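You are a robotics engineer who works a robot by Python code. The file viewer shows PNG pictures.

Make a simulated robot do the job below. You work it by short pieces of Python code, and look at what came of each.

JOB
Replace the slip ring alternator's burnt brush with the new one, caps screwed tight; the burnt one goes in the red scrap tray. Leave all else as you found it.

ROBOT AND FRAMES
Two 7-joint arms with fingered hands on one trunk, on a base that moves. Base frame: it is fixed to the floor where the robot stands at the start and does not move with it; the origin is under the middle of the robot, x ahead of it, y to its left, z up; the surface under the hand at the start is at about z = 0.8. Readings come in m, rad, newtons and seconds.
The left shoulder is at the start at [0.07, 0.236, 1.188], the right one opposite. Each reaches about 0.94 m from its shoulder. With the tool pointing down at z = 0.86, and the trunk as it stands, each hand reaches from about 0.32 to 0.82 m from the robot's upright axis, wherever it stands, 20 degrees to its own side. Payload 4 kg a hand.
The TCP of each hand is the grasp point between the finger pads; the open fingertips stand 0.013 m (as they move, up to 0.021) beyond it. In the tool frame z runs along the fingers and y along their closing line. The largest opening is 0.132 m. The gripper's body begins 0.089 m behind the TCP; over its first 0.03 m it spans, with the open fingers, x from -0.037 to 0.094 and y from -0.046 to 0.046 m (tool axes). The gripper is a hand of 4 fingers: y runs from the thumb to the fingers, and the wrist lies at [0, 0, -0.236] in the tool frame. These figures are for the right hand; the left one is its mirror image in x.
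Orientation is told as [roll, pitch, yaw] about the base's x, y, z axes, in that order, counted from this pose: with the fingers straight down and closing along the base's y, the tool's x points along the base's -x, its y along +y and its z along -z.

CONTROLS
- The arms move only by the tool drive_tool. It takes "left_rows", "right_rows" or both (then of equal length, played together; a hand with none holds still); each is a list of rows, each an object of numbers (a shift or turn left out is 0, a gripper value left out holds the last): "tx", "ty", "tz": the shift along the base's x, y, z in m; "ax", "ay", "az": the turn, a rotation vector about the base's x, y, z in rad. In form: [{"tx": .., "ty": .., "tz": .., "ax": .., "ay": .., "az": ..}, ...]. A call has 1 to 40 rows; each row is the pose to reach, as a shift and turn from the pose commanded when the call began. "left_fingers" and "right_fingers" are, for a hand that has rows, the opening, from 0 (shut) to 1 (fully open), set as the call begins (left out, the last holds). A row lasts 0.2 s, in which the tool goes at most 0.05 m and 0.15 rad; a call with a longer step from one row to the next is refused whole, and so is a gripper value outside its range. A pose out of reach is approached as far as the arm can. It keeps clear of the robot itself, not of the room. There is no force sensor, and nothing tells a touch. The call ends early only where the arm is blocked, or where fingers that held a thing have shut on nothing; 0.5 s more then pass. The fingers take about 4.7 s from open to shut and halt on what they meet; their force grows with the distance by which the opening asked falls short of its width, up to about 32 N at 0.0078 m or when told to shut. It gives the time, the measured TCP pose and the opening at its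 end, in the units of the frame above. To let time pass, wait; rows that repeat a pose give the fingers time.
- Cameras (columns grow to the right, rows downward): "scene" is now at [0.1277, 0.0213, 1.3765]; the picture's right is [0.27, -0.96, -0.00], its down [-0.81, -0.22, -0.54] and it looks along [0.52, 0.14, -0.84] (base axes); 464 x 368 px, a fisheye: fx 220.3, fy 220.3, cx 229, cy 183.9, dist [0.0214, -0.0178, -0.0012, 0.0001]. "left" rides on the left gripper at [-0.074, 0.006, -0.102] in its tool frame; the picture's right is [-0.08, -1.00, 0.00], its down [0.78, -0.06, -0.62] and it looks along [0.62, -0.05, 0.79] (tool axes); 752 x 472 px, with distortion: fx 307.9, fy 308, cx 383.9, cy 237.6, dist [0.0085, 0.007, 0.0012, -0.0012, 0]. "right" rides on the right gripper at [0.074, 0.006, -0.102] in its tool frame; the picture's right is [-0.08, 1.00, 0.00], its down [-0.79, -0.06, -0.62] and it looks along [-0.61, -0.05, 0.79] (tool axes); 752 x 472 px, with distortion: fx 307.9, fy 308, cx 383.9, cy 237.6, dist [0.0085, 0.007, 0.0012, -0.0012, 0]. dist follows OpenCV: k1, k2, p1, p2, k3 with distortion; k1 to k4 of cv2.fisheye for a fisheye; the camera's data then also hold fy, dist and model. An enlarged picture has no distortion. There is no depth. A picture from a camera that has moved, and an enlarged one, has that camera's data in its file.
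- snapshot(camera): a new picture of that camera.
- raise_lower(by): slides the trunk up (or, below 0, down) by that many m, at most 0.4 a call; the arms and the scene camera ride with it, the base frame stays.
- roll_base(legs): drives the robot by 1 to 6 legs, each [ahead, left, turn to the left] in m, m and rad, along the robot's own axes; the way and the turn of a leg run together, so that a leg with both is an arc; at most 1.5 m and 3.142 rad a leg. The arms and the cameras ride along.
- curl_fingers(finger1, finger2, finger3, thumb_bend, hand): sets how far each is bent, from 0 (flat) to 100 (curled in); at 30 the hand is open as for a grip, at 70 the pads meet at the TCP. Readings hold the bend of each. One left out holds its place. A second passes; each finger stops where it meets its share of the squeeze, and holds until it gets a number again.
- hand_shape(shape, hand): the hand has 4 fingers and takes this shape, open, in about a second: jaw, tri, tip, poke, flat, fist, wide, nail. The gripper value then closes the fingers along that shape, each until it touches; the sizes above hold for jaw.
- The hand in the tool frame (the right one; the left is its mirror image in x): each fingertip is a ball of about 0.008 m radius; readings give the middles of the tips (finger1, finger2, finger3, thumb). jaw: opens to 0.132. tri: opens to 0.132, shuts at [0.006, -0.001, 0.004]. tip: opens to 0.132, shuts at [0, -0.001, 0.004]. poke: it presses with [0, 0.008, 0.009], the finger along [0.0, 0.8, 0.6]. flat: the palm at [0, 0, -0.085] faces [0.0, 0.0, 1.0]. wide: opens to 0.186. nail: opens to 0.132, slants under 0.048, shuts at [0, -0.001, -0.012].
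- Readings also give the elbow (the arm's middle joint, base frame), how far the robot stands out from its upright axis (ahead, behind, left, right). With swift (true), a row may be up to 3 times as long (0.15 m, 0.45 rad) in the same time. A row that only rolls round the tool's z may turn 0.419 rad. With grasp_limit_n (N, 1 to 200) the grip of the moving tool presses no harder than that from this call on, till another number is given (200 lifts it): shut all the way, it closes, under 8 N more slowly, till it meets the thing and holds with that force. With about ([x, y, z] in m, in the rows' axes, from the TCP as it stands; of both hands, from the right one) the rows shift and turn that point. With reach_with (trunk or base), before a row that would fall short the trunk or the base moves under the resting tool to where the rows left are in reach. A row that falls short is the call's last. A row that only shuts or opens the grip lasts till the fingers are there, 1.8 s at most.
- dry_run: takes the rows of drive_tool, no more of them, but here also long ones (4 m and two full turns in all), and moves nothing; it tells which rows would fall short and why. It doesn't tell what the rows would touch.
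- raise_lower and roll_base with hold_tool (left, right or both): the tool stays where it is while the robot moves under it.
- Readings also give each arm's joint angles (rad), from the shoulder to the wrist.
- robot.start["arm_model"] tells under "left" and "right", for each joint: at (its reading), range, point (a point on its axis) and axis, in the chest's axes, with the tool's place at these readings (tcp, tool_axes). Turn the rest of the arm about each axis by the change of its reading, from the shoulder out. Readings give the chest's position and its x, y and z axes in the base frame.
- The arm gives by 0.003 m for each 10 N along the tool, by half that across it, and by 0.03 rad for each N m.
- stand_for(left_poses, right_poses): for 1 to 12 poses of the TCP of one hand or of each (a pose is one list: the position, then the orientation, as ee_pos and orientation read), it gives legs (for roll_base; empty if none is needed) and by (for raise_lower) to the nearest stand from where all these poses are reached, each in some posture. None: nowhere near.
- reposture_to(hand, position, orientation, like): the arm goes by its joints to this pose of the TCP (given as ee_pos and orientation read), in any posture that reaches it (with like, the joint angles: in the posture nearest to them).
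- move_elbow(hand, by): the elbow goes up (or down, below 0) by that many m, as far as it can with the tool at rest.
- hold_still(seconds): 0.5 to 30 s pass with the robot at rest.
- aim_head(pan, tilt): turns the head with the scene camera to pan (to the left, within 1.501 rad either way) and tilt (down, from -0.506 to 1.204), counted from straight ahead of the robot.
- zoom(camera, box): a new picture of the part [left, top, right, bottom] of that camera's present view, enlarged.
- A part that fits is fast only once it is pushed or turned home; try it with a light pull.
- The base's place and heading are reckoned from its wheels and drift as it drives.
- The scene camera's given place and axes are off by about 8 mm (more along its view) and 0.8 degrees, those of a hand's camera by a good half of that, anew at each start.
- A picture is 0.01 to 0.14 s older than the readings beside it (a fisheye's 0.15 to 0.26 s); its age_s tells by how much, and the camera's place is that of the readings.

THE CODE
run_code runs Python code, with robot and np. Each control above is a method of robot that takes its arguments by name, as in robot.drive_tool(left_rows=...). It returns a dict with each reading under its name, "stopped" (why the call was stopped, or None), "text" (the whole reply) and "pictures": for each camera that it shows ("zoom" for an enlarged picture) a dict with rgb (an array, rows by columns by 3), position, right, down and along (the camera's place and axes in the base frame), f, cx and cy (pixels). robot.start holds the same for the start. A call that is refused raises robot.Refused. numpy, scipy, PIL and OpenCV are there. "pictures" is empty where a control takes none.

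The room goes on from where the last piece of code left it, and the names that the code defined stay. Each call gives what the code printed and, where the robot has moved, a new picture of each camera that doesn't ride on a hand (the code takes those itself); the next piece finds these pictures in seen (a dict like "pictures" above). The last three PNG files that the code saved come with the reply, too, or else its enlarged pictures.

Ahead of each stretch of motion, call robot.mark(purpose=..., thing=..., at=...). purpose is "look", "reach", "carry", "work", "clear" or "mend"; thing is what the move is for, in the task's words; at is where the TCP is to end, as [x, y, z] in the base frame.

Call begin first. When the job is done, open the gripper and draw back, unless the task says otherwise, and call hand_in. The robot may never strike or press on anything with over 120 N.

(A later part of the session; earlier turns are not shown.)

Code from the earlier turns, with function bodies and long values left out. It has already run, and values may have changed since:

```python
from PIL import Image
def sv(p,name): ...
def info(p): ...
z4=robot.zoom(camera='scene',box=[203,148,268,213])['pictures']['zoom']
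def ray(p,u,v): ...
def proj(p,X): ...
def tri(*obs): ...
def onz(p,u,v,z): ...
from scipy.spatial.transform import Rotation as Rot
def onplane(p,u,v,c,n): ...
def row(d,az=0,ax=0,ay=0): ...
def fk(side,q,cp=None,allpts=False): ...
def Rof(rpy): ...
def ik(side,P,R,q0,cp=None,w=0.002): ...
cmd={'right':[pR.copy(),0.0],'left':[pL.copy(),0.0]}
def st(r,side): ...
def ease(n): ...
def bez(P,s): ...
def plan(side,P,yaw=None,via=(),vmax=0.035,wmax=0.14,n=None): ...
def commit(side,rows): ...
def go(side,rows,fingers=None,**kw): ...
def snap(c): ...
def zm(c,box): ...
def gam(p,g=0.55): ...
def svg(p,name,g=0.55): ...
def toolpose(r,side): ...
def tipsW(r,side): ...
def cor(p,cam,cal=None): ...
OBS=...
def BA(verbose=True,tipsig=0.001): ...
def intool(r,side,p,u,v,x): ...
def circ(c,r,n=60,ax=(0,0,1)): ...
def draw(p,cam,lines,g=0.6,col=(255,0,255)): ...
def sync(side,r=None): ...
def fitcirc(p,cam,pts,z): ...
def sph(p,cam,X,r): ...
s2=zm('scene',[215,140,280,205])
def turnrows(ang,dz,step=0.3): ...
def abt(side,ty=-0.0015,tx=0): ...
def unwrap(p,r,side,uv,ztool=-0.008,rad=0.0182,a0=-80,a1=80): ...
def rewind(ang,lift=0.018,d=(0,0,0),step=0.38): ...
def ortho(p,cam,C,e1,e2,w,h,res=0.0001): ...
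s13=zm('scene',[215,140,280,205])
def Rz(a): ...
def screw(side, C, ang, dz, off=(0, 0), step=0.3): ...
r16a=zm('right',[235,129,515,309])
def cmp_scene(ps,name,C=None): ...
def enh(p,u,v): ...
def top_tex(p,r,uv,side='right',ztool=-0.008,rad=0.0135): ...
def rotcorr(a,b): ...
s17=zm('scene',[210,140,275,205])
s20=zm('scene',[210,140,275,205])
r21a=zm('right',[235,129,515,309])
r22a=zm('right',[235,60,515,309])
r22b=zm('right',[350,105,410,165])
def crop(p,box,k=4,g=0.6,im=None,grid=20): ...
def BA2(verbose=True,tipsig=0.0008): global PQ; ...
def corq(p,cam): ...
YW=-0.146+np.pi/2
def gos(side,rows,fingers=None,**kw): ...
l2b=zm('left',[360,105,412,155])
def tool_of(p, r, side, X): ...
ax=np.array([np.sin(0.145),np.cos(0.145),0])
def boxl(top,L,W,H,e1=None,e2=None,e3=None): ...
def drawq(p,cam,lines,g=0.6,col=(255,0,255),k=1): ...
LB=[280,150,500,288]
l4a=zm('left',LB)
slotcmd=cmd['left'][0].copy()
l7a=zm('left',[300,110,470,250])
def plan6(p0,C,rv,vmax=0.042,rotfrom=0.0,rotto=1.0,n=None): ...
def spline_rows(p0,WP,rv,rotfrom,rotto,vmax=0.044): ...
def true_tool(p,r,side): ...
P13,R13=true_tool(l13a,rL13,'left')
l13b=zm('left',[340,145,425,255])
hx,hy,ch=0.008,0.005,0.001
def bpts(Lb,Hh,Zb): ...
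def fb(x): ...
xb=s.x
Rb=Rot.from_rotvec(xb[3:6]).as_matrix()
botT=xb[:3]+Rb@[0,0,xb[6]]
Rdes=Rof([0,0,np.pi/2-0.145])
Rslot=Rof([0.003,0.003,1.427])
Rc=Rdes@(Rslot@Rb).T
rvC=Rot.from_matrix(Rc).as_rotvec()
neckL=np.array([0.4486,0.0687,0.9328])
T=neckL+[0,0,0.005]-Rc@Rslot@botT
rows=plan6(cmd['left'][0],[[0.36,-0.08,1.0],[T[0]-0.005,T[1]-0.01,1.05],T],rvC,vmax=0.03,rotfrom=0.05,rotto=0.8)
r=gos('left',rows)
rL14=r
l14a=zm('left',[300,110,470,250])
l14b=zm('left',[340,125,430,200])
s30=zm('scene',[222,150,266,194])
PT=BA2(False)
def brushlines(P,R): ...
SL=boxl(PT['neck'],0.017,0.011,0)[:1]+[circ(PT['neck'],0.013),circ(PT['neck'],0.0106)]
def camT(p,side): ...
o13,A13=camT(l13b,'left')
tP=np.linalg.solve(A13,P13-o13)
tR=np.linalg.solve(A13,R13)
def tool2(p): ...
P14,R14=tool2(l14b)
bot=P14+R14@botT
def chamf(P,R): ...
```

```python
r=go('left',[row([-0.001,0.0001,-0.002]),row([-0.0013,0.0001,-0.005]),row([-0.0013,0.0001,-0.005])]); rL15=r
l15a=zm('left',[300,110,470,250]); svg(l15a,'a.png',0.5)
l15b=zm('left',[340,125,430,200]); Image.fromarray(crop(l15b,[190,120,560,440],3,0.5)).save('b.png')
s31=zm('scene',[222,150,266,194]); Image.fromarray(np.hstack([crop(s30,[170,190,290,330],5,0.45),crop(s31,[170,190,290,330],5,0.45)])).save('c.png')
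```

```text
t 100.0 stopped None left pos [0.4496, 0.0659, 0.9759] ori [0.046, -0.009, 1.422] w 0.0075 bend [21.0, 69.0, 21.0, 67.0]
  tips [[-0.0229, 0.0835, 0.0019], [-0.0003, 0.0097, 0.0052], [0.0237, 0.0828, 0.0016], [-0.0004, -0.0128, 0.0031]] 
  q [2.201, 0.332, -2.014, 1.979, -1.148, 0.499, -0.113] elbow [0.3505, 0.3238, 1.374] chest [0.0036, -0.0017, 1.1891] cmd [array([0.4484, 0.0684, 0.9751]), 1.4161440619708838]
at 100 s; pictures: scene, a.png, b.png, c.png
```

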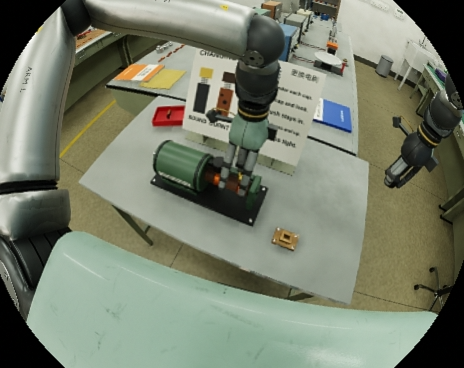

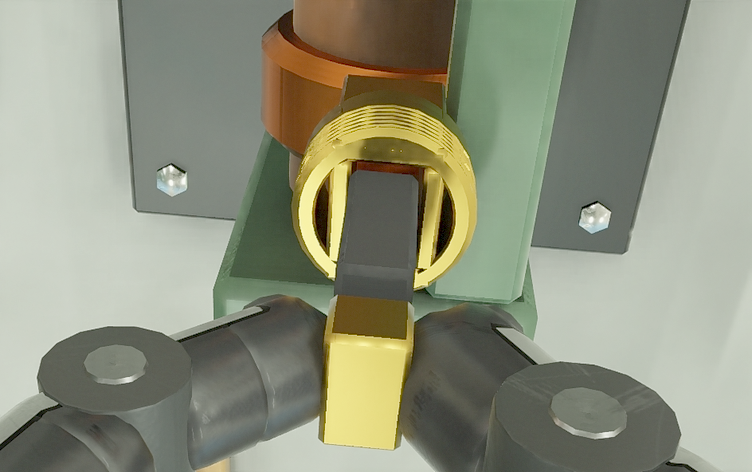

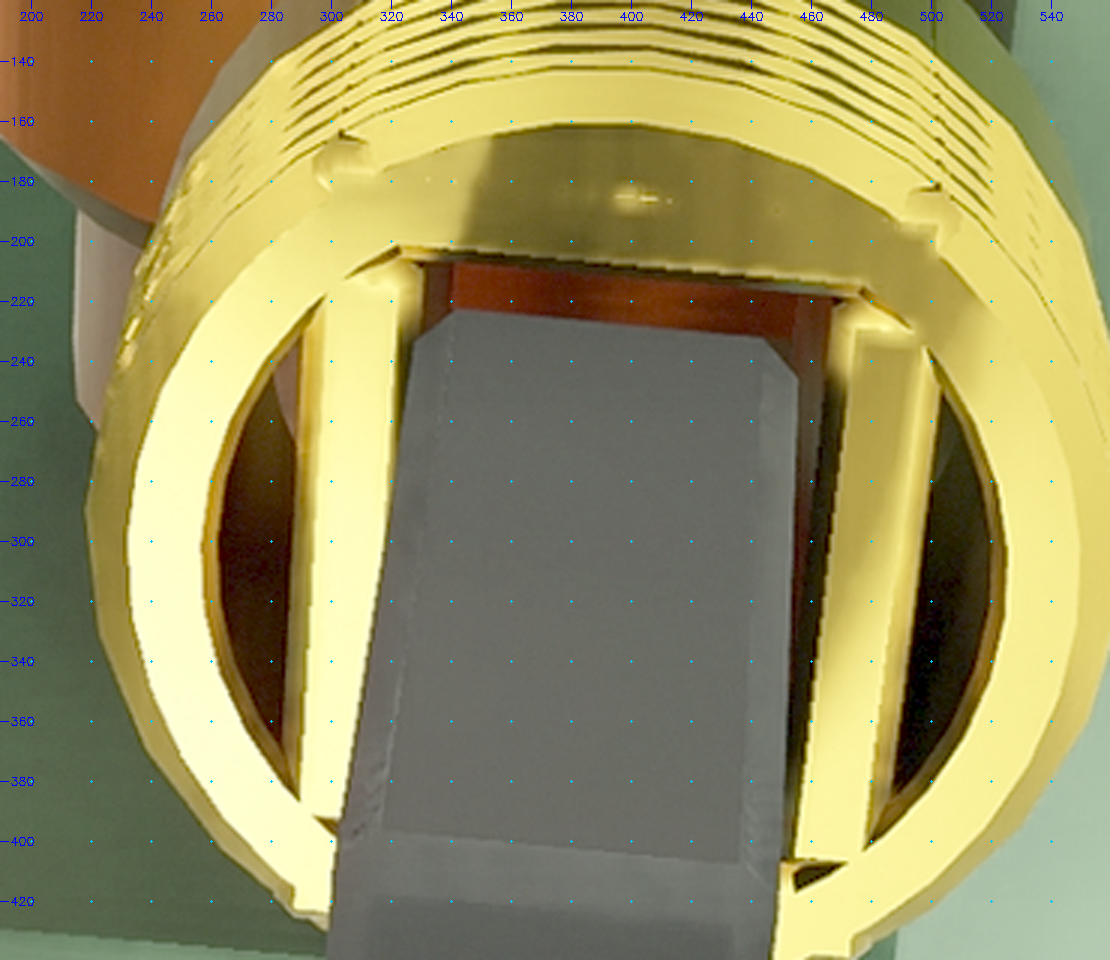

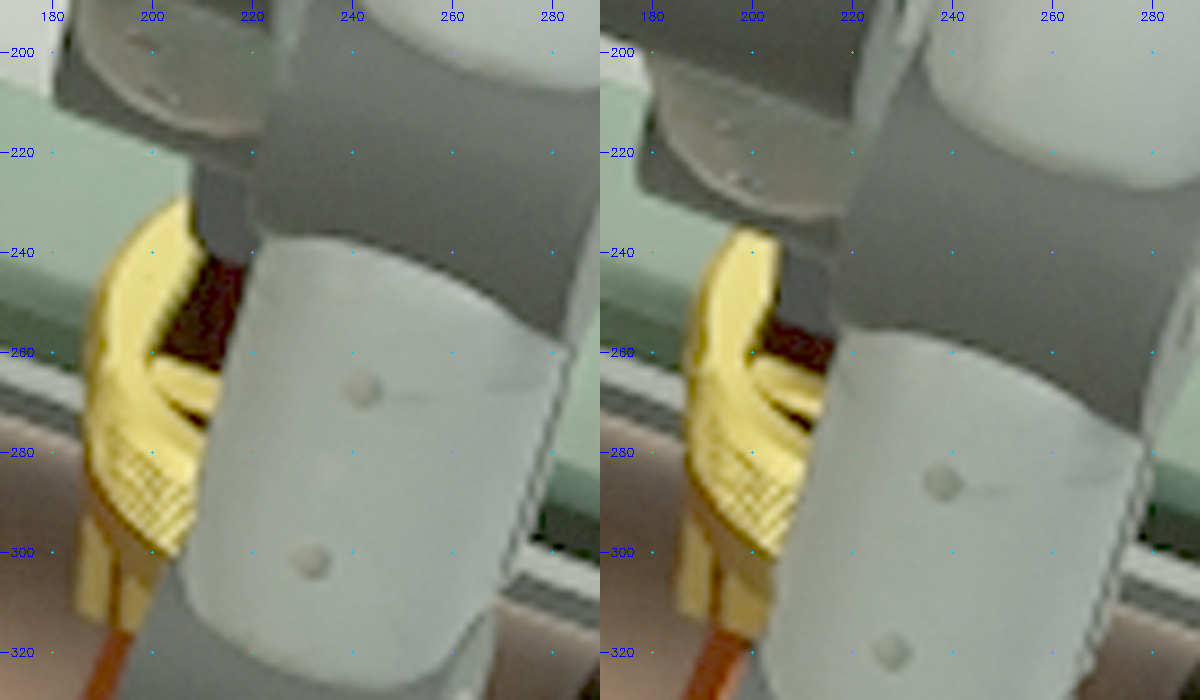

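```python
r=go('left',[row([0.0004,-0.0001,-0.001]),row([0.0004,-0.0001,-0.003]),row([0.0004,-0.0001,-0.006])]); rL16=r
l16a=zm('left',[300,110,470,250]); svg(l16a,'a.png',0.5)
l16b=zm('left',[340,125,430,200]); Image.fromarray(crop(l16b,[190,120,560,440],2,0.5)).save('b.png')
s32=zm('scene',[222,150,266,194]); Image.fromarray(np.hstack([crop(s31,[170,190,290,330],4,0.45),crop(s32,[170,190,290,330],4,0.45)])).save('c.png')
```

```text
t 100.9 stopped None left pos [0.45, 0.0683, 0.9701] ori [0.046, -0.009, 1.422] w 0.0075 bend [21.0, 69.0, 21.0, 67.0]
  tips [[-0.0229, 0.0835, 0.0019], [-0.0003, 0.0097, 0.0052], [0.0237, 0.0828, 0.0016], [-0.0004, -0.0128, 0.0031]] 
  q [2.189, 0.332, -2.019, 1.977, -1.145, 0.487, -0.113] elbow [0.3514, 0.3233, 1.3722] chest [0.0036, -0.0018, 1.1891] cmd [array([0.4488, 0.0683, 0.9691]), 1.4161440619708838]
at 101 s; pictures: scene, a.png, b.png, c.png
```

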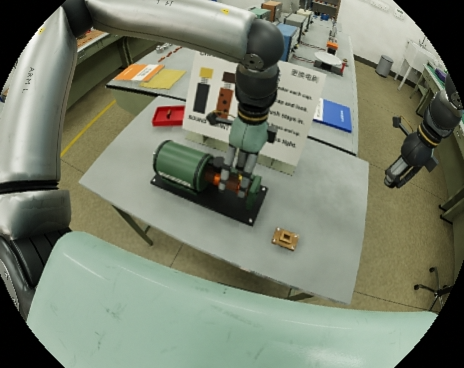

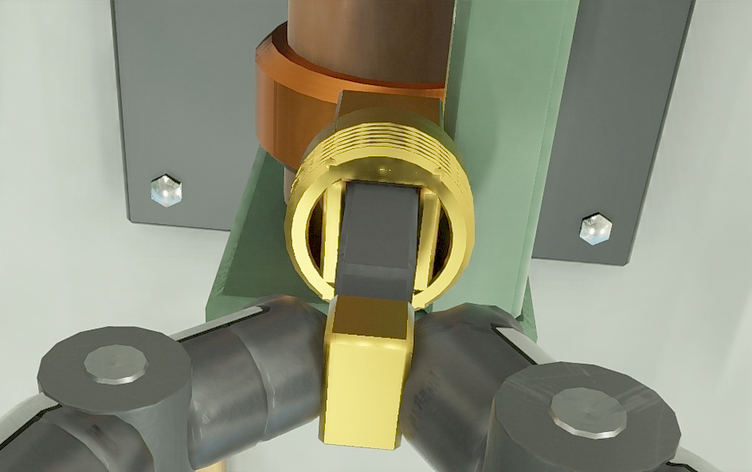

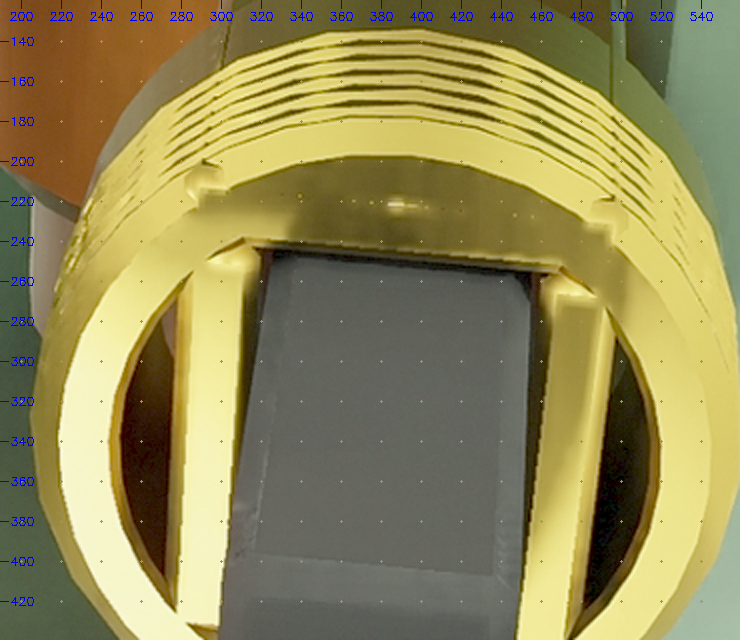

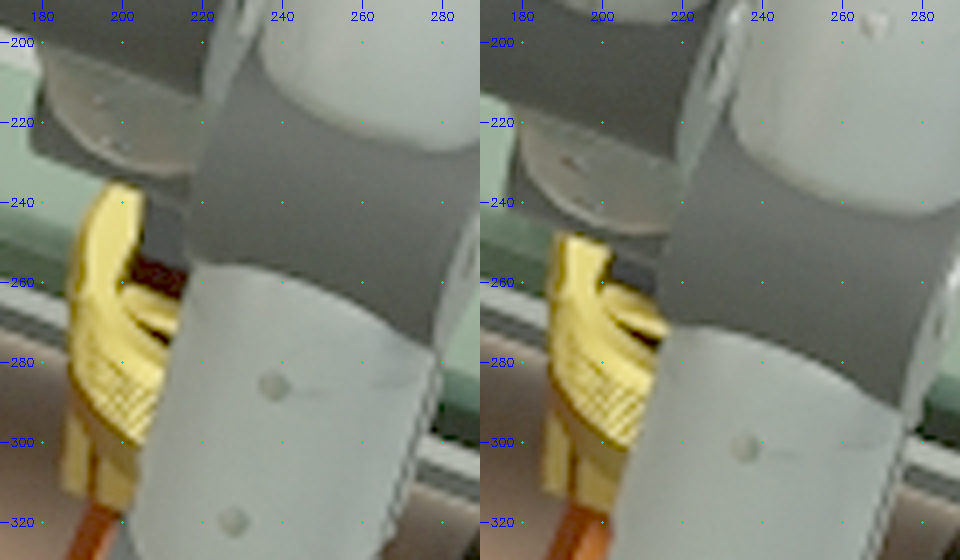

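```python
robot.mark(purpose='work',thing='new brush',at=(cmd['left'][0]+[0,0,-0.0245]).tolist())
r=go('left',plan('left',cmd['left'][0]+[0,0,-0.0245],vmax=0.005)); rL17=r
l17a=zm('left',LB); svg(l17a,'a.png',0.6)
l17b=zm('left',[300,110,470,250]); svg(l17b,'b.png',0.5)
```

```text
t 102.6 stopped None left pos [0.4492, 0.0697, 0.9464] ori [0.042, -0.01, 1.416] w 0.0076 bend [21.0, 69.0, 21.0, 67.0]
  tips [[-0.0229, 0.0835, 0.0019], [-0.0003, 0.0097, 0.0052], [0.0237, 0.0828, 0.0016], [0.0004, -0.0127, 0.0024]] 
  q [2.159, 0.321, -2.053, 1.986, -1.108, 0.436, -0.105] elbow [0.359, 0.3193, 1.3636] chest [0.0032, -0.0017, 1.1887] cmd [array([0.4488, 0.0683, 0.9446]), 1.4161440619708838]
at 103 s; pictures: scene, a.png, b.png
```

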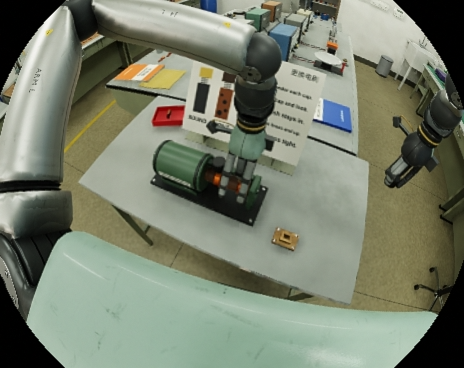

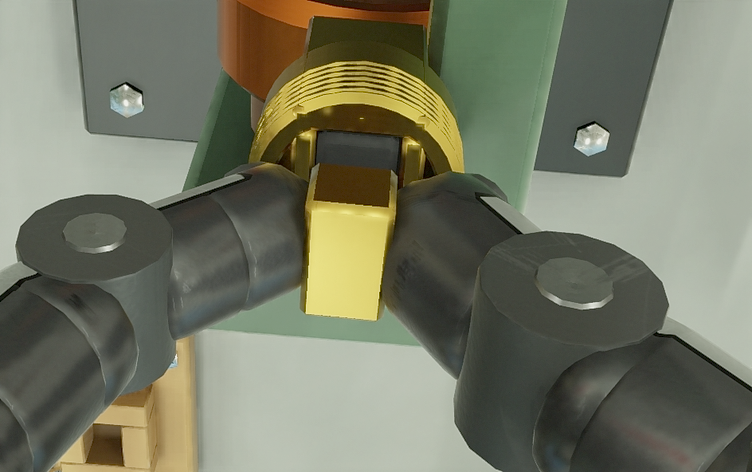

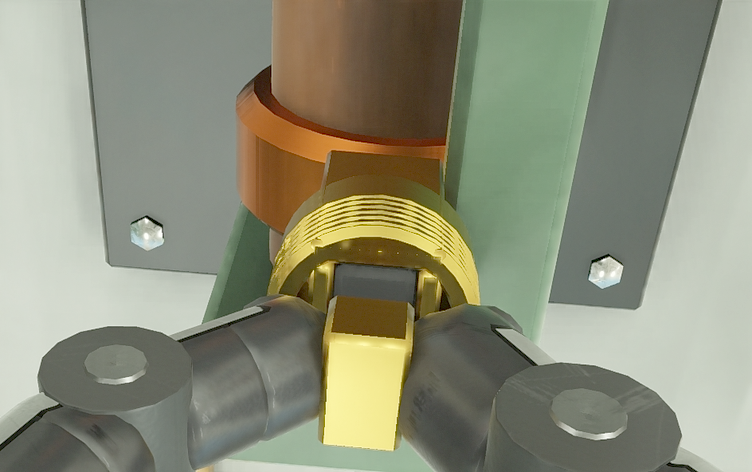

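```python
robot.mark(purpose='clear',thing='new brush',at=cmd['left'][0].tolist())
r=go('left',[row([0,0,0.0005])]*4,fingers=0.2); rL18=r
l18a=zm('left',LB); Image.fromarray(np.hstack([crop(l4a,[220,0,480,330],2),crop(l18a,[220,0,480,330],2)])).save('a.png')
```

```text
t 105.1 stopped None left pos [0.4486, 0.0682, 0.9449] ori [0.044, -0.012, 1.416] w 0.027 bend [4.0, 62.0, 1.0, 62.0]
  tips [[-0.0235, 0.0994, -0.0091], [0.0006, 0.0211, 0.0049], [0.0225, 0.1029, -0.0121], [0.0001, -0.0234, 0.0029]] 
  q [2.155, 0.319, -2.054, 1.988, -1.107, 0.435, -0.105] elbow [0.3595, 0.3199, 1.3606] chest [0.0037, -0.0004, 1.1876] cmd [array([0.4488, 0.0683, 0.9451]), 1.4161440619708838]
at 105 s; pictures: scene, a.png
```

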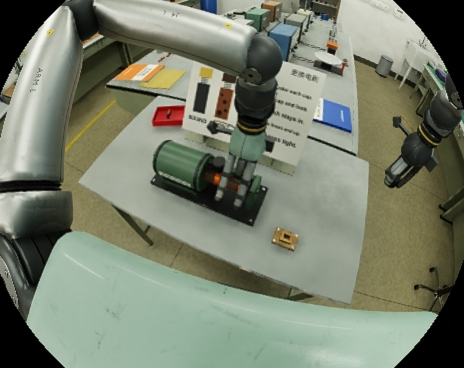

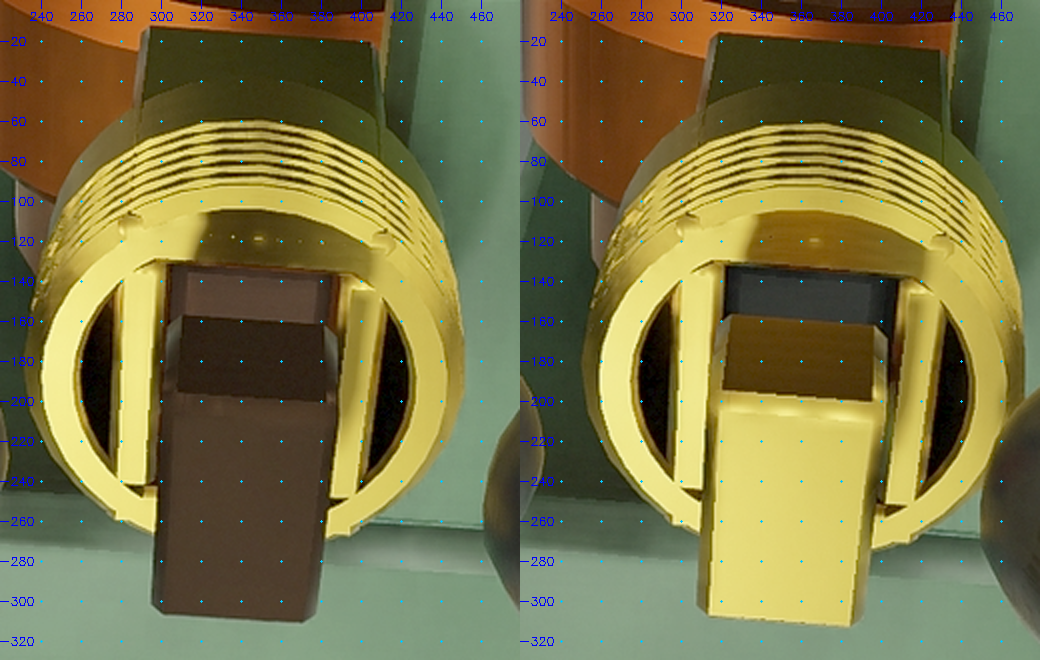

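```python
Lpark=np.array([0.41,0.35,1.06])
RcurL=Rc@Rof([0,0,YW]); rvL=Rot.from_matrix(Rof([0,0,1.7])@RcurL.T).as_rotvec()
p0=cmd['left'][0]
N=16
rowsL=plan6(p0,[p0+[0,0,0.09],p0+[0,0.0,0.13],Lpark],rvL,rotfrom=0.2,rotto=1,n=N)
TR=np.array([0.4504,0.0690,0.985]); p1=cmd['right'][0]
rowsR=plan6(p1,[[0.46,-0.05,1.04],[0.4504,0.069,1.05],TR],[0,0,4.7-3.8],rotfrom=0.15,rotto=0.95,n=N)
for a,b in zip(rowsL,rowsR): print(np.round(p0+[a['tx'],a['ty'],a['tz']],3),np.round(p1+[b['tx'],b['ty'],b['tz']],3))
t=robot.dry_run(left_rows=rowsL,right_rows=rowsR)['text']; print(t)
assert t.startswith('every row')
robot.mark(purpose='carry',thing='right brush cap',at=[0.4504,0.068,0.948])
r=robot.drive_tool(left_rows=rowsL,right_rows=rowsR); commit('left',rowsL); commit('right',rowsR); cmd['left'][1]=1.7; st(r,'left'); st(r,'right'); rR30=r
r40=zm('right',[235,60,515,309]); Image.fromarray(np.vstack([gam(r22a),gam(r40)])).save('a.png')
s40=zm('scene',[222,145,270,195]); svg(s40,'b.png',0.7)
L20=snap('left'); sv(L20,'c.png')
```

```text
[0.449 0.068 0.952] [ 0.489 -0.302  1.021]
[0.449 0.068 0.966] [ 0.487 -0.287  1.022]
[0.449 0.07  0.987] [ 0.485 -0.264  1.024]
[0.448 0.076 1.014] [ 0.481 -0.233  1.026]
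[0.445 0.093 1.035] [ 0.478 -0.202  1.028]
[0.442 0.117 1.048] [ 0.474 -0.171  1.03 ]
[0.438 0.144 1.055] [ 0.471 -0.14   1.032]
[0.435 0.171 1.06 ] [ 0.468 -0.109  1.034]
[0.431 0.199 1.062] [ 0.465 -0.078  1.035]
[0.427 0.226 1.063] [ 0.461 -0.047  1.035]
[0.423 0.254 1.063] [ 0.458 -0.016  1.034]
[0.419 0.281 1.063] [0.455 0.015 1.03 ]
[0.416 0.309 1.062] [0.453 0.045 1.022]
[0.413 0.329 1.061] [0.451 0.063 1.007]
[0.411 0.343 1.06 ] [0.45  0.068 0.993]
[0.41 0.35 1.06] [0.45  0.069 0.985]
every row is in reach
left fingertips at the last pose, as now bent (base frame): [[0.309, 0.359, 1.069], [0.389, 0.346, 1.055], [0.311, 0.313, 1.072], [0.433, 0.352, 1.057]]
right fingertips at the last pose, as now bent (base frame): [[0.451, 0.09, 0.981], [0.473, 0.066, 0.982], [0.456, 0.044, 0.981], [0.426, 0.067, 0.983]]
t 109.3 stopped None left pos [0.4099, 0.3485, 1.0575] ori [-0.001, 0.001, 1.705] w 0.027 bend [2.0, 62.0, 1.0, 62.0]
  tips [[-0.0226, 0.1023, -0.012], [0.0006, 0.0211, 0.0049], [0.0225, 0.1029, -0.0121], [0.0001, -0.0234, 0.0029]] 
  q [2.759, 0.995, -2.433, 2.149, -1.463, 0.572, -0.518] elbow [0.1687, 0.516, 1.3707] chest [0.003, 0.0031, 1.1865] cmd [array([0.41, 0.35, 1.06]), 1.7]
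t 109.3 stopped None right pos [0.4481, 0.066, 0.9844] ori [0.004, -0.002, -1.59] w 0.0195 bend [72.0, 60.0, 70.0, 62.0]
  tips [[0.0227, 0.0028, 0.0047], [0.0003, 0.0258, 0.0034], [-0.0231, 0.0075, 0.0049], [0.0, -0.0217, 0.0035]] 
  q [2.281, -0.031, -2.035, 1.765, -0.953, 0.602, -2.875] elbow [0.3394, -0.1977, 1.4048] chest [0.003, 0.0031, 1.1865] cmd [array([0.4504, 0.069 , 0.985 ]), 4.7]
at 109 s; pictures: scene, a.png, b.png, c.png
```

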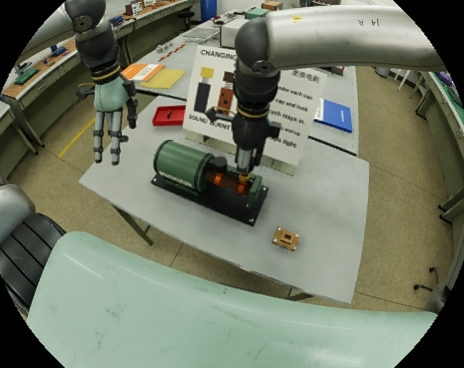

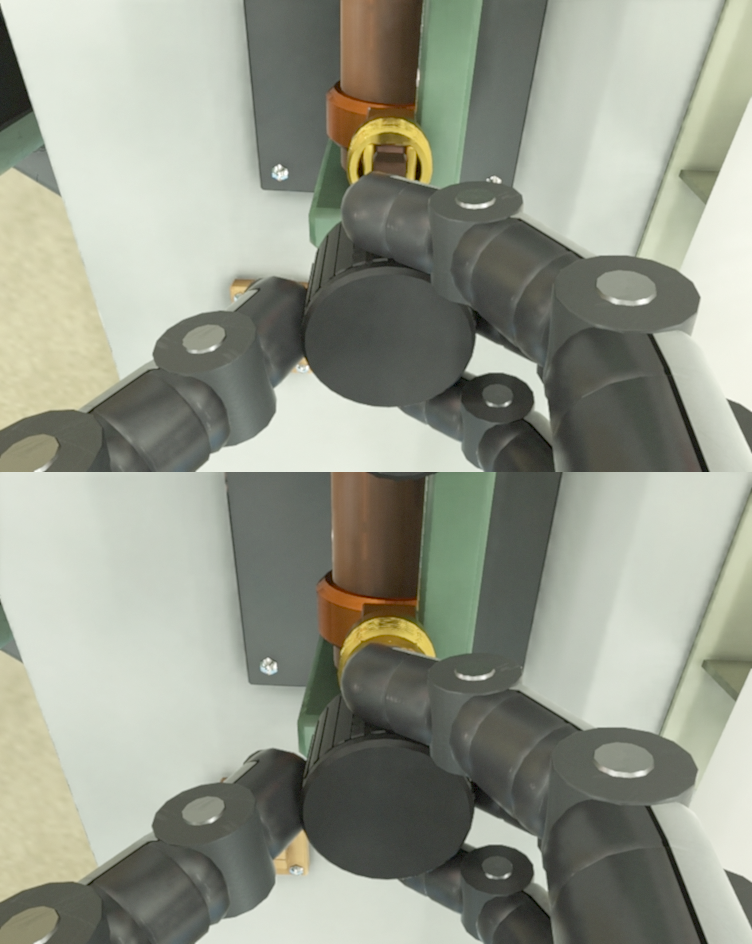

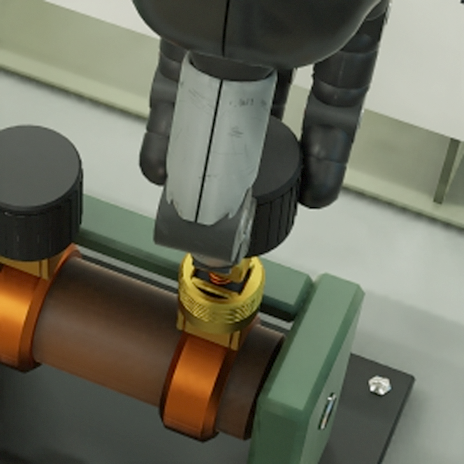

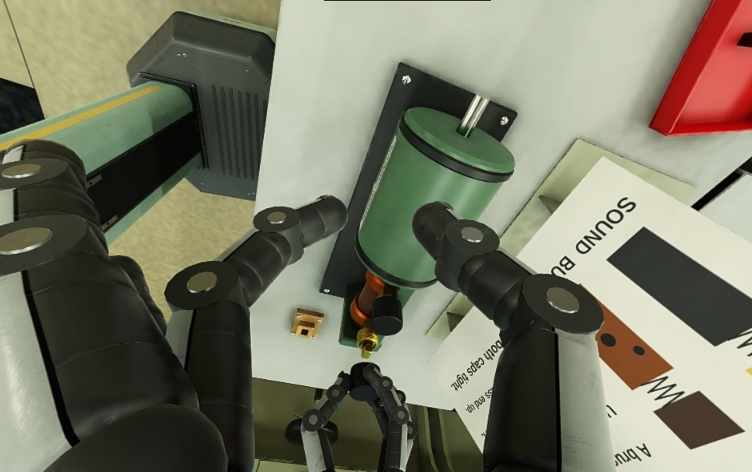

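```python
l20=zm('left',[315,295,425,410]); r40b=zm('right',[235,129,515,309]); r40c=zm('right',[330,110,430,175])
OBS['sNR']+=[('right',r40,268.5,194)]; OBS['hFR']+=[('right',r40,297,398)]; OBS['sFR']+=[('scene',s40,379,385)]
PT=BA2(False)
NK=PT['neck']
c=corq(r40,'right'); P,R=true_tool(r40,rR30,'right'); print(P)
print('cap top', [onz(c,387.5,341,P[2]+h) for h in (0.005,0.006,0.007,0.008)],NK)
zt=P[2]+0.0065
LN=[circ(np.r_[NK[:2],zt],0.0172),circ(np.r_[NK[:2],zt-0.027],0.018),circ(NK,0.013),circ(NK-[0,0,0.007],0.0145)]
Image.fromarray(drawq(r40b,'right',LN)).save('a.png')
Image.fromarray(np.hstack([drawq(s40,'scene',LN,k=2)[100:800,200:760],drawq(l20,'left',LN,k=2)[200:900,500:1000]])).save('b.png')
```

```text
scene [-0.0009 -0.002  -0.0153  0.0079  0.0031 -0.0116] [0.0022 0.0028 0.0018 0.0041 0.0034 0.0025]
left [ 0.0014 -0.0004  0.0028 -0.0042  0.0016 -0.0017] [0.0006 0.0006 0.001  0.002  0.0017 0.002 ]
right [ 0.0037 -0.0006 -0.0003  0.0055 -0.0045 -0.0012] [0.0006 0.0005 0.0009 0.002  0.0021 0.0017]
[0.448  0.0665 0.9841]
cap top [array([0.449 , 0.063 , 0.9891]), array([0.4491, 0.0638, 0.9901]), array([0.4492, 0.0646, 0.9911]), array([0.4493, 0.0653, 0.9921])] [0.4496 0.0682 0.9331]
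at 109 s; pictures: a.png, b.png
```

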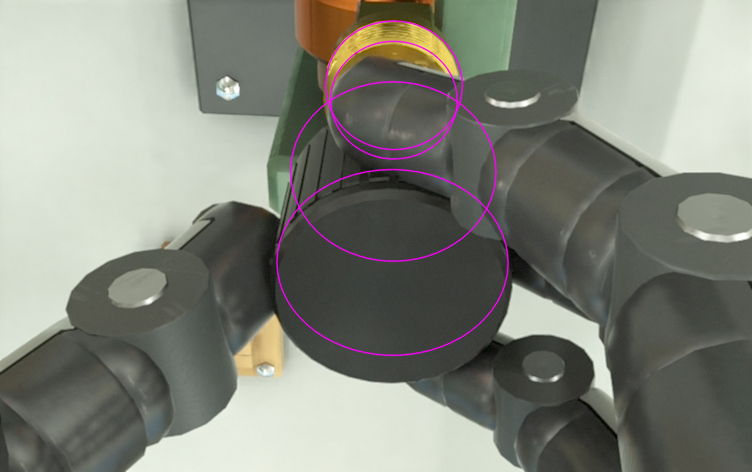

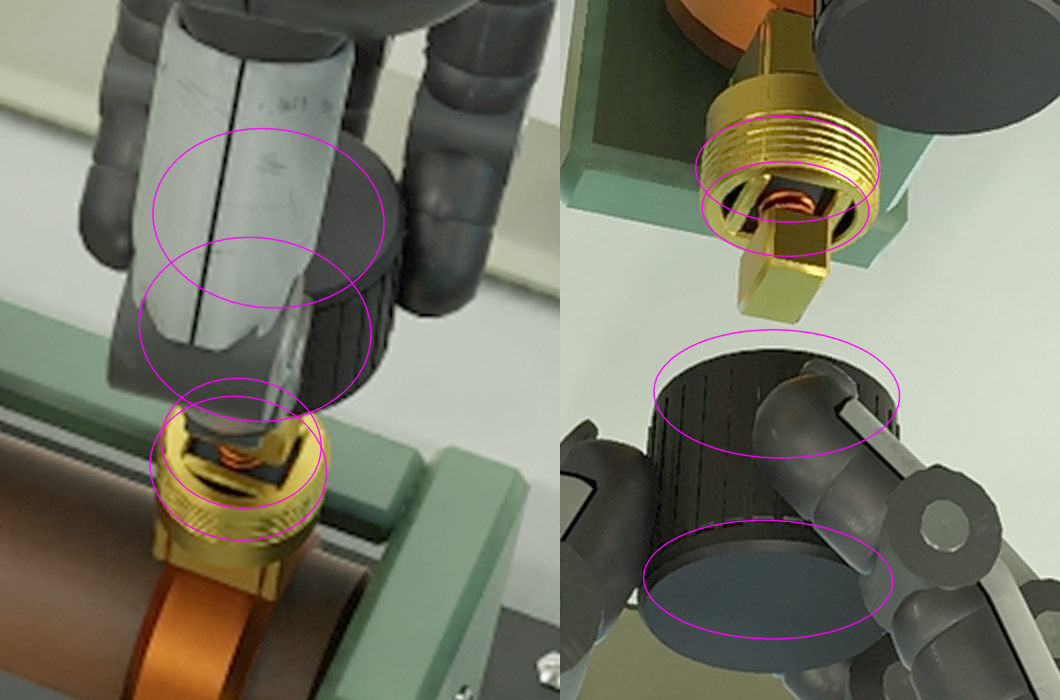

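```python
p0=cmd['right'][0]; d=np.array([0.0004,0.0026,-0.029])
r=gos('right',plan('right',p0+d,via=[p0+[d[0],d[1],-0.006]],vmax=0.009)); rR31=r
r41=zm('right',[235,129,515,309]); Image.fromarray(np.vstack([gam(r21a),gam(r41)])).save('a.png')
s41=zm('scene',[222,145,270,195]); l21=zm('left',[315,295,425,410])
zt=0.9841-0.029+0.008
LN=[circ(np.r_[NK[:2],zt],0.0172),circ(np.r_[NK[:2],zt-0.027],0.018)]
Image.fromarray(np.hstack([drawq(s41,'scene',LN,k=2)[100:800,200:760],drawq(l21,'left',LN,k=2)[100:800,500:1000]])).save('b.png')
```

```text
t 110.8 stopped None right pos [0.4485, 0.0688, 0.9571] ori [0.003, -0.002, -1.59] w 0.0195 bend [72.0, 60.0, 70.0, 62.0]
  tips [[0.0227, 0.0028, 0.0047], [0.0003, 0.0258, 0.0034], [-0.0231, 0.0075, 0.0049], [0.0, -0.0217, 0.0035]] 
  q [2.231, -0.054, -2.059, 1.759, -0.932, 0.55, -2.864] elbow [0.3513, -0.1894, 1.3883] chest [0.003, 0.0032, 1.1865] cmd [array([0.4508, 0.0716, 0.956 ]), 4.7]
at 111 s; pictures: scene, a.png, b.png
```

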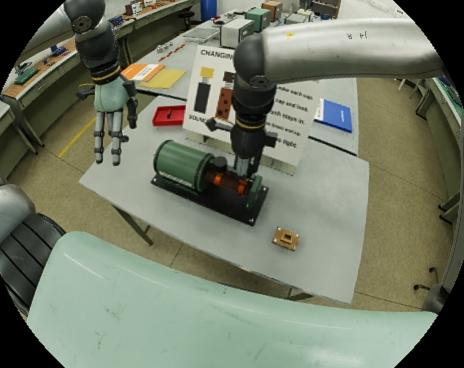

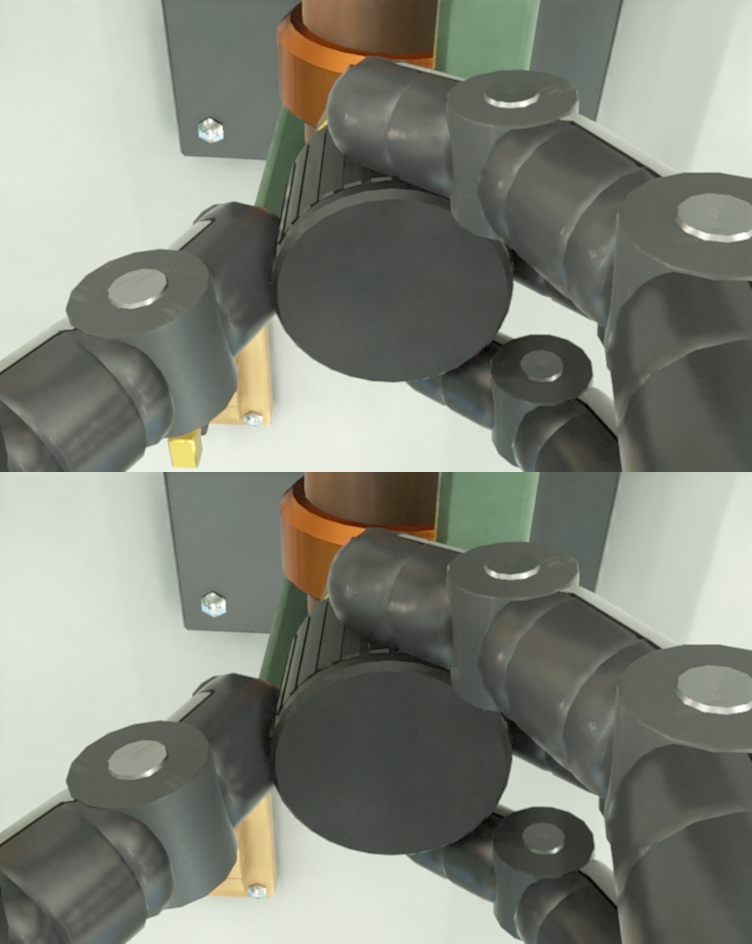

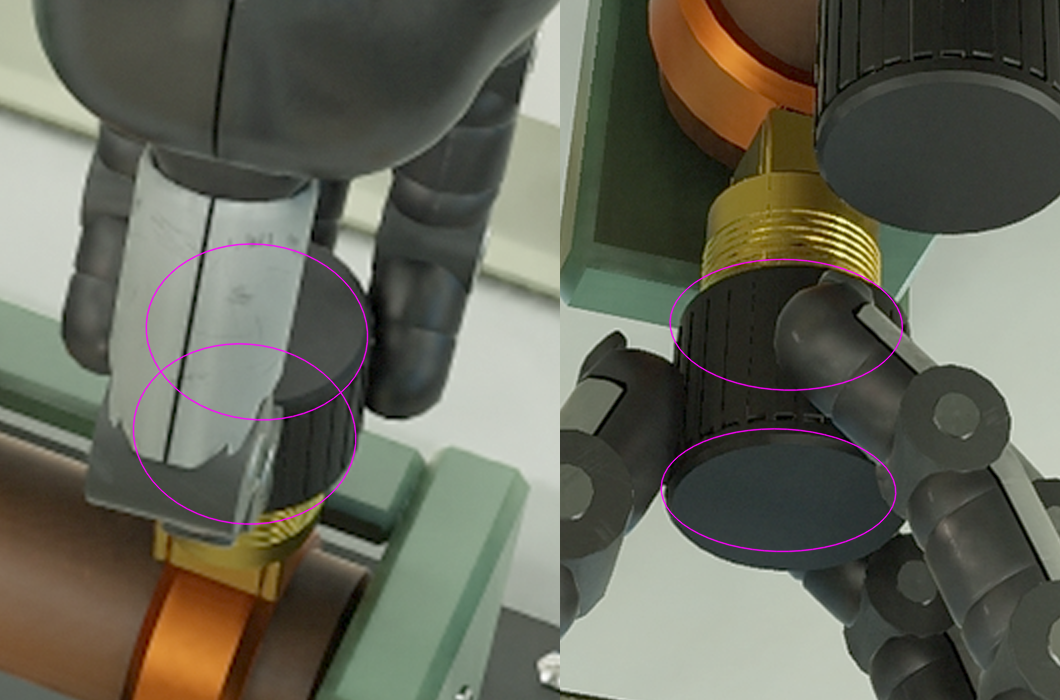

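```python
r=go('right',[row([0.0003,0,z]) for z in (-0.003,-0.006,-0.008,-0.0095)]); rR32=r
r42=zm('right',[235,129,515,309]); Image.fromarray(np.vstack([gam(r16a),gam(r42)])).save('a.png')
s42=zm('scene',[210,140,275,205]); cmp_scene([z4,s17,s20,s42],'d.png')
l22s=zm('left',[315,295,425,410]); svg(l22s,'b.png')
```

```text
t 112.1 stopped None right pos [0.4483, 0.0691, 0.9472] ori [0.003, -0.001, -1.59] w 0.0193 bend [72.0, 60.0, 70.0, 62.0]
  tips [[0.0225, 0.0035, 0.0041], [0.0003, 0.0258, 0.0034], [-0.0231, 0.0075, 0.0049], [0.0, -0.0217, 0.0035]] 
  q [2.215, -0.056, -2.068, 1.763, -0.923, 0.529, -2.862] elbow [0.3525, -0.1885, 1.3823] chest [0.0031, 0.0031, 1.1875] cmd [array([0.4511, 0.0716, 0.9465]), 4.7]
at 112 s; pictures: scene, a.png, d.png, b.png
```

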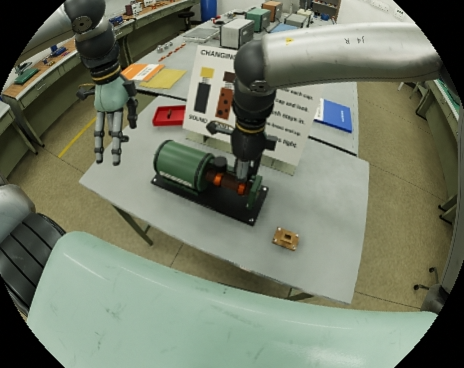

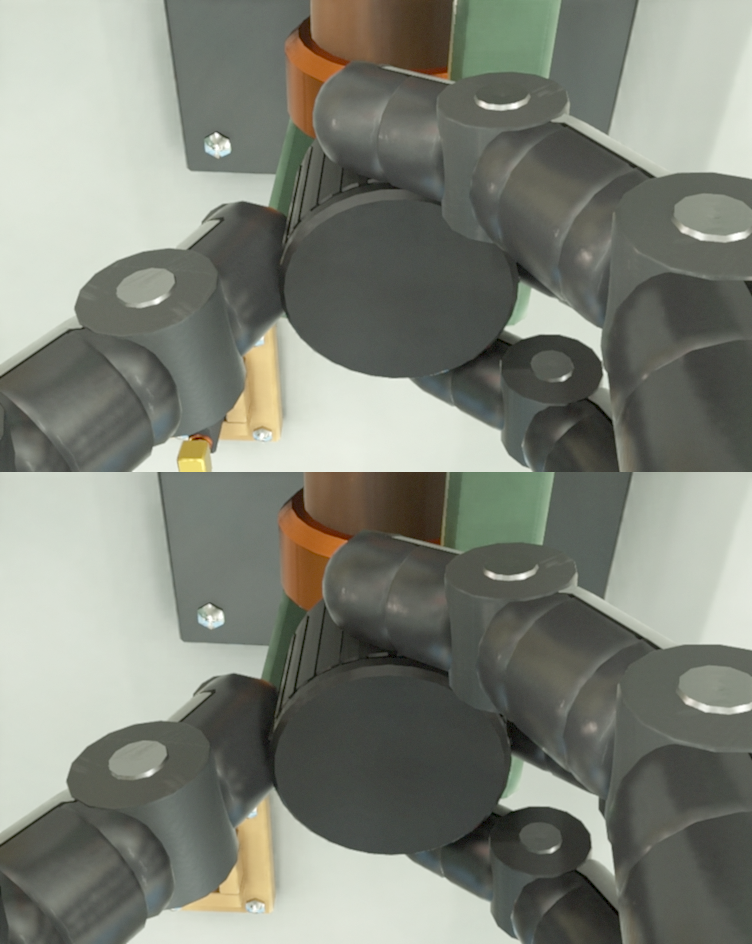

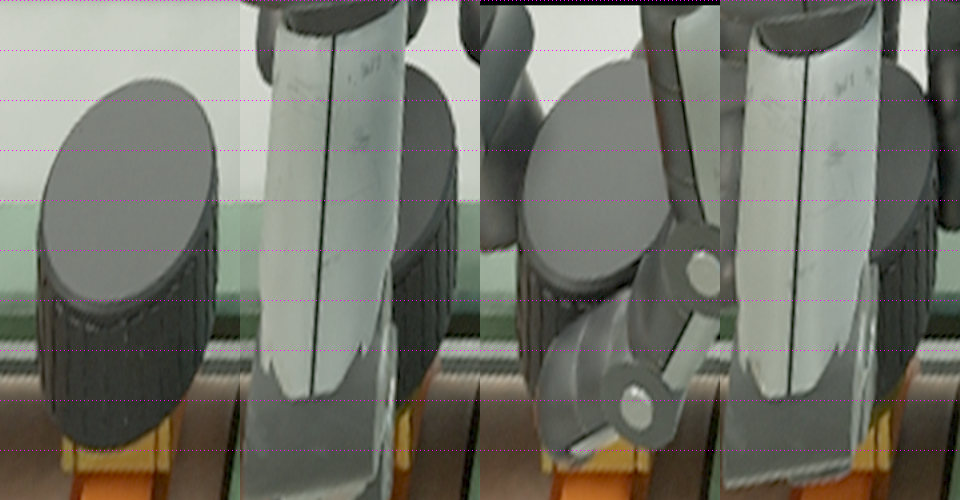

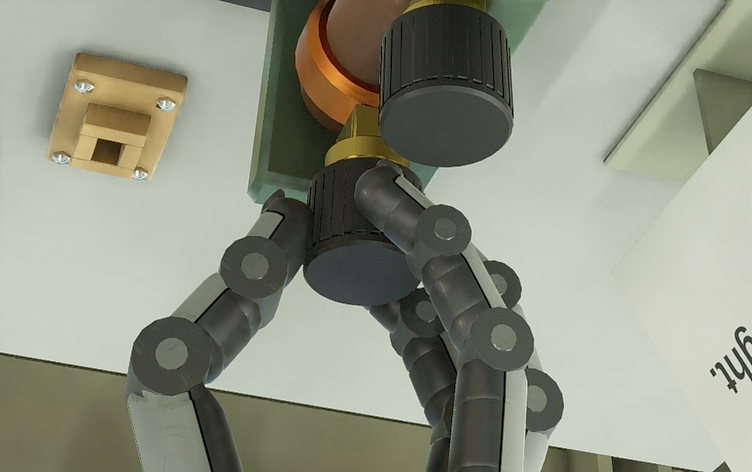

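```python
CB=np.array([0.4526,0.0716])
robot.mark(purpose='work',thing='right brush cap',at=[0.4505,0.0685,0.944])
r=gos('right',screw('right',CB,-5.85,-0.0025,(0,0.0015),0.3),grasp_limit_n=200); rR33=r
r43=zm('right',[235,129,515,309]); svg(r43,'a.png')
s43=zm('scene',[210,140,275,205]); cmp_scene([z4,s2,s13,s43],'d.png')
LZ=[335,305,410,375]
l23=zm('left',LZ); svg(l23,'b.png')
```

```text
t 117.1 stopped None right pos [0.4482, 0.068, 0.9468] ori [0.003, -0.002, -1.157] w 0.0192 bend [72.0, 60.0, 70.0, 62.0]
  tips [[0.0223, 0.0021, 0.0048], [0.0003, 0.0258, 0.0034], [-0.023, 0.0066, 0.0048], [0.0, -0.0217, 0.0035]] 
  q [1.993, 0.014, -1.822, 1.714, -1.267, 0.375, 2.861] elbow [0.3935, -0.2092, 1.3248] chest [0.0023, 0.0025, 1.1887] cmd [array([0.4512, 0.071 , 0.944 ]), -1.1499999999999995]
at 117 s; pictures: scene, a.png, d.png, b.png
```

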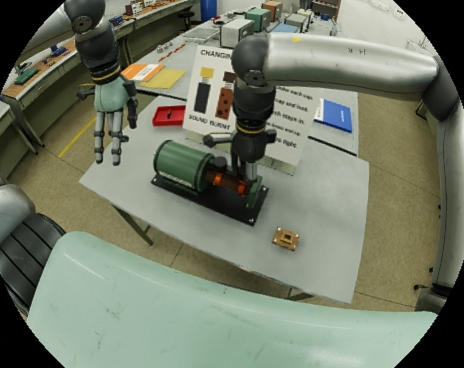

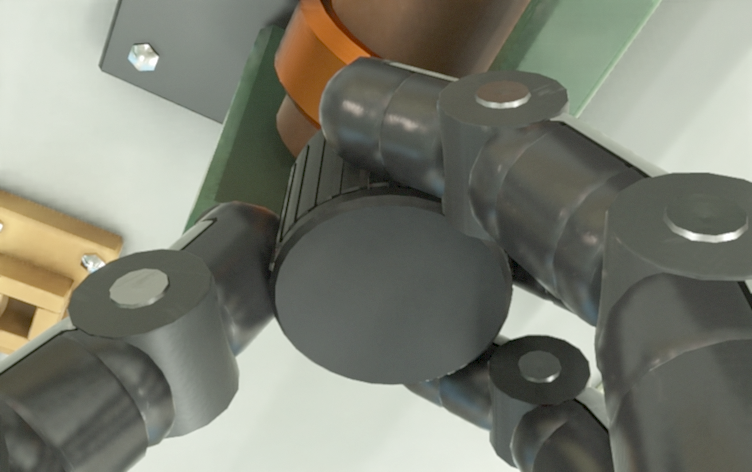

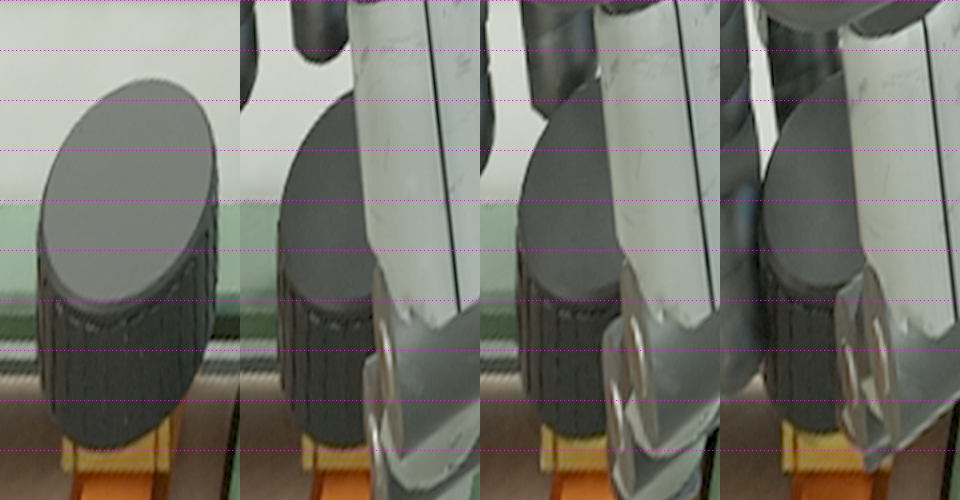

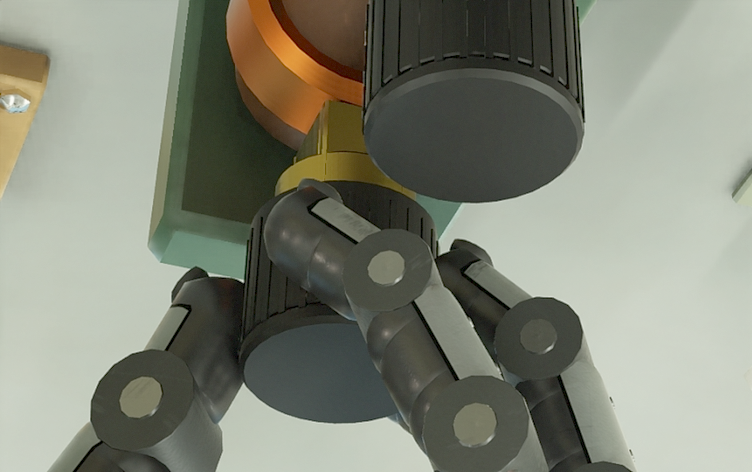

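```python
def reopen(z,yaw_to):
    d=np.r_[CB,z]-cmd['right'][0]
    go('right',[row([0,0,d[2]])]*2+[row(d)]*4,fingers=0.35)
    a=zm('right',[235,129,515,309])
    r=gos('right',rewind(yaw_to-cmd['right'][1]))
    return a,r
r44,rR34=reopen(0.9455,4.7)
r45=zm('right',[235,129,515,309]); Image.fromarray(np.vstack([gam(r44),gam(r45)])).save('a.png')
l24=zm('left',LZ); svg(l24,'b.png')
```

```text
t 118.7 stopped None right pos [0.4506, 0.0694, 0.9468] ori [0.002, -0.002, -1.153] w 0.0512 bend [55.0, 52.0, 55.0, 55.0]
  tips [[0.0233, 0.032, 0.0055], [0.0009, 0.0381, 0.0056], [-0.0232, 0.0322, 0.0051], [-0.0007, -0.0351, 0.0034]] 
  q [1.993, 0.012, -1.824, 1.703, -1.269, 0.38, 2.85] elbow [0.3906, -0.2088, 1.3234] chest [0.0024, 0.003, 1.1886] cmd [array([0.4526, 0.0716, 0.9455]), -1.1499999999999995]
t 123.0 stopped None right pos [0.4507, 0.0691, 0.9462] ori [0.002, -0.008, -1.587] w 0.0467 bend [56.0, 56.0, 56.0, 56.0]
  tips [[0.0221, 0.0312, 0.0049], [-0.0001, 0.0308, 0.0045], [-0.0228, 0.0312, 0.0047], [0.0004, -0.0336, 0.0037]] 
  q [2.402, -0.178, -2.299, 1.794, -0.548, 0.628, -2.705] elbow [0.3143, -0.1508, 1.4212] chest [0.0032, 0.002, 1.1876] cmd [array([0.4526, 0.0716, 0.9455]), 4.7]
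at 123 s; pictures: scene, a.png, b.png
```

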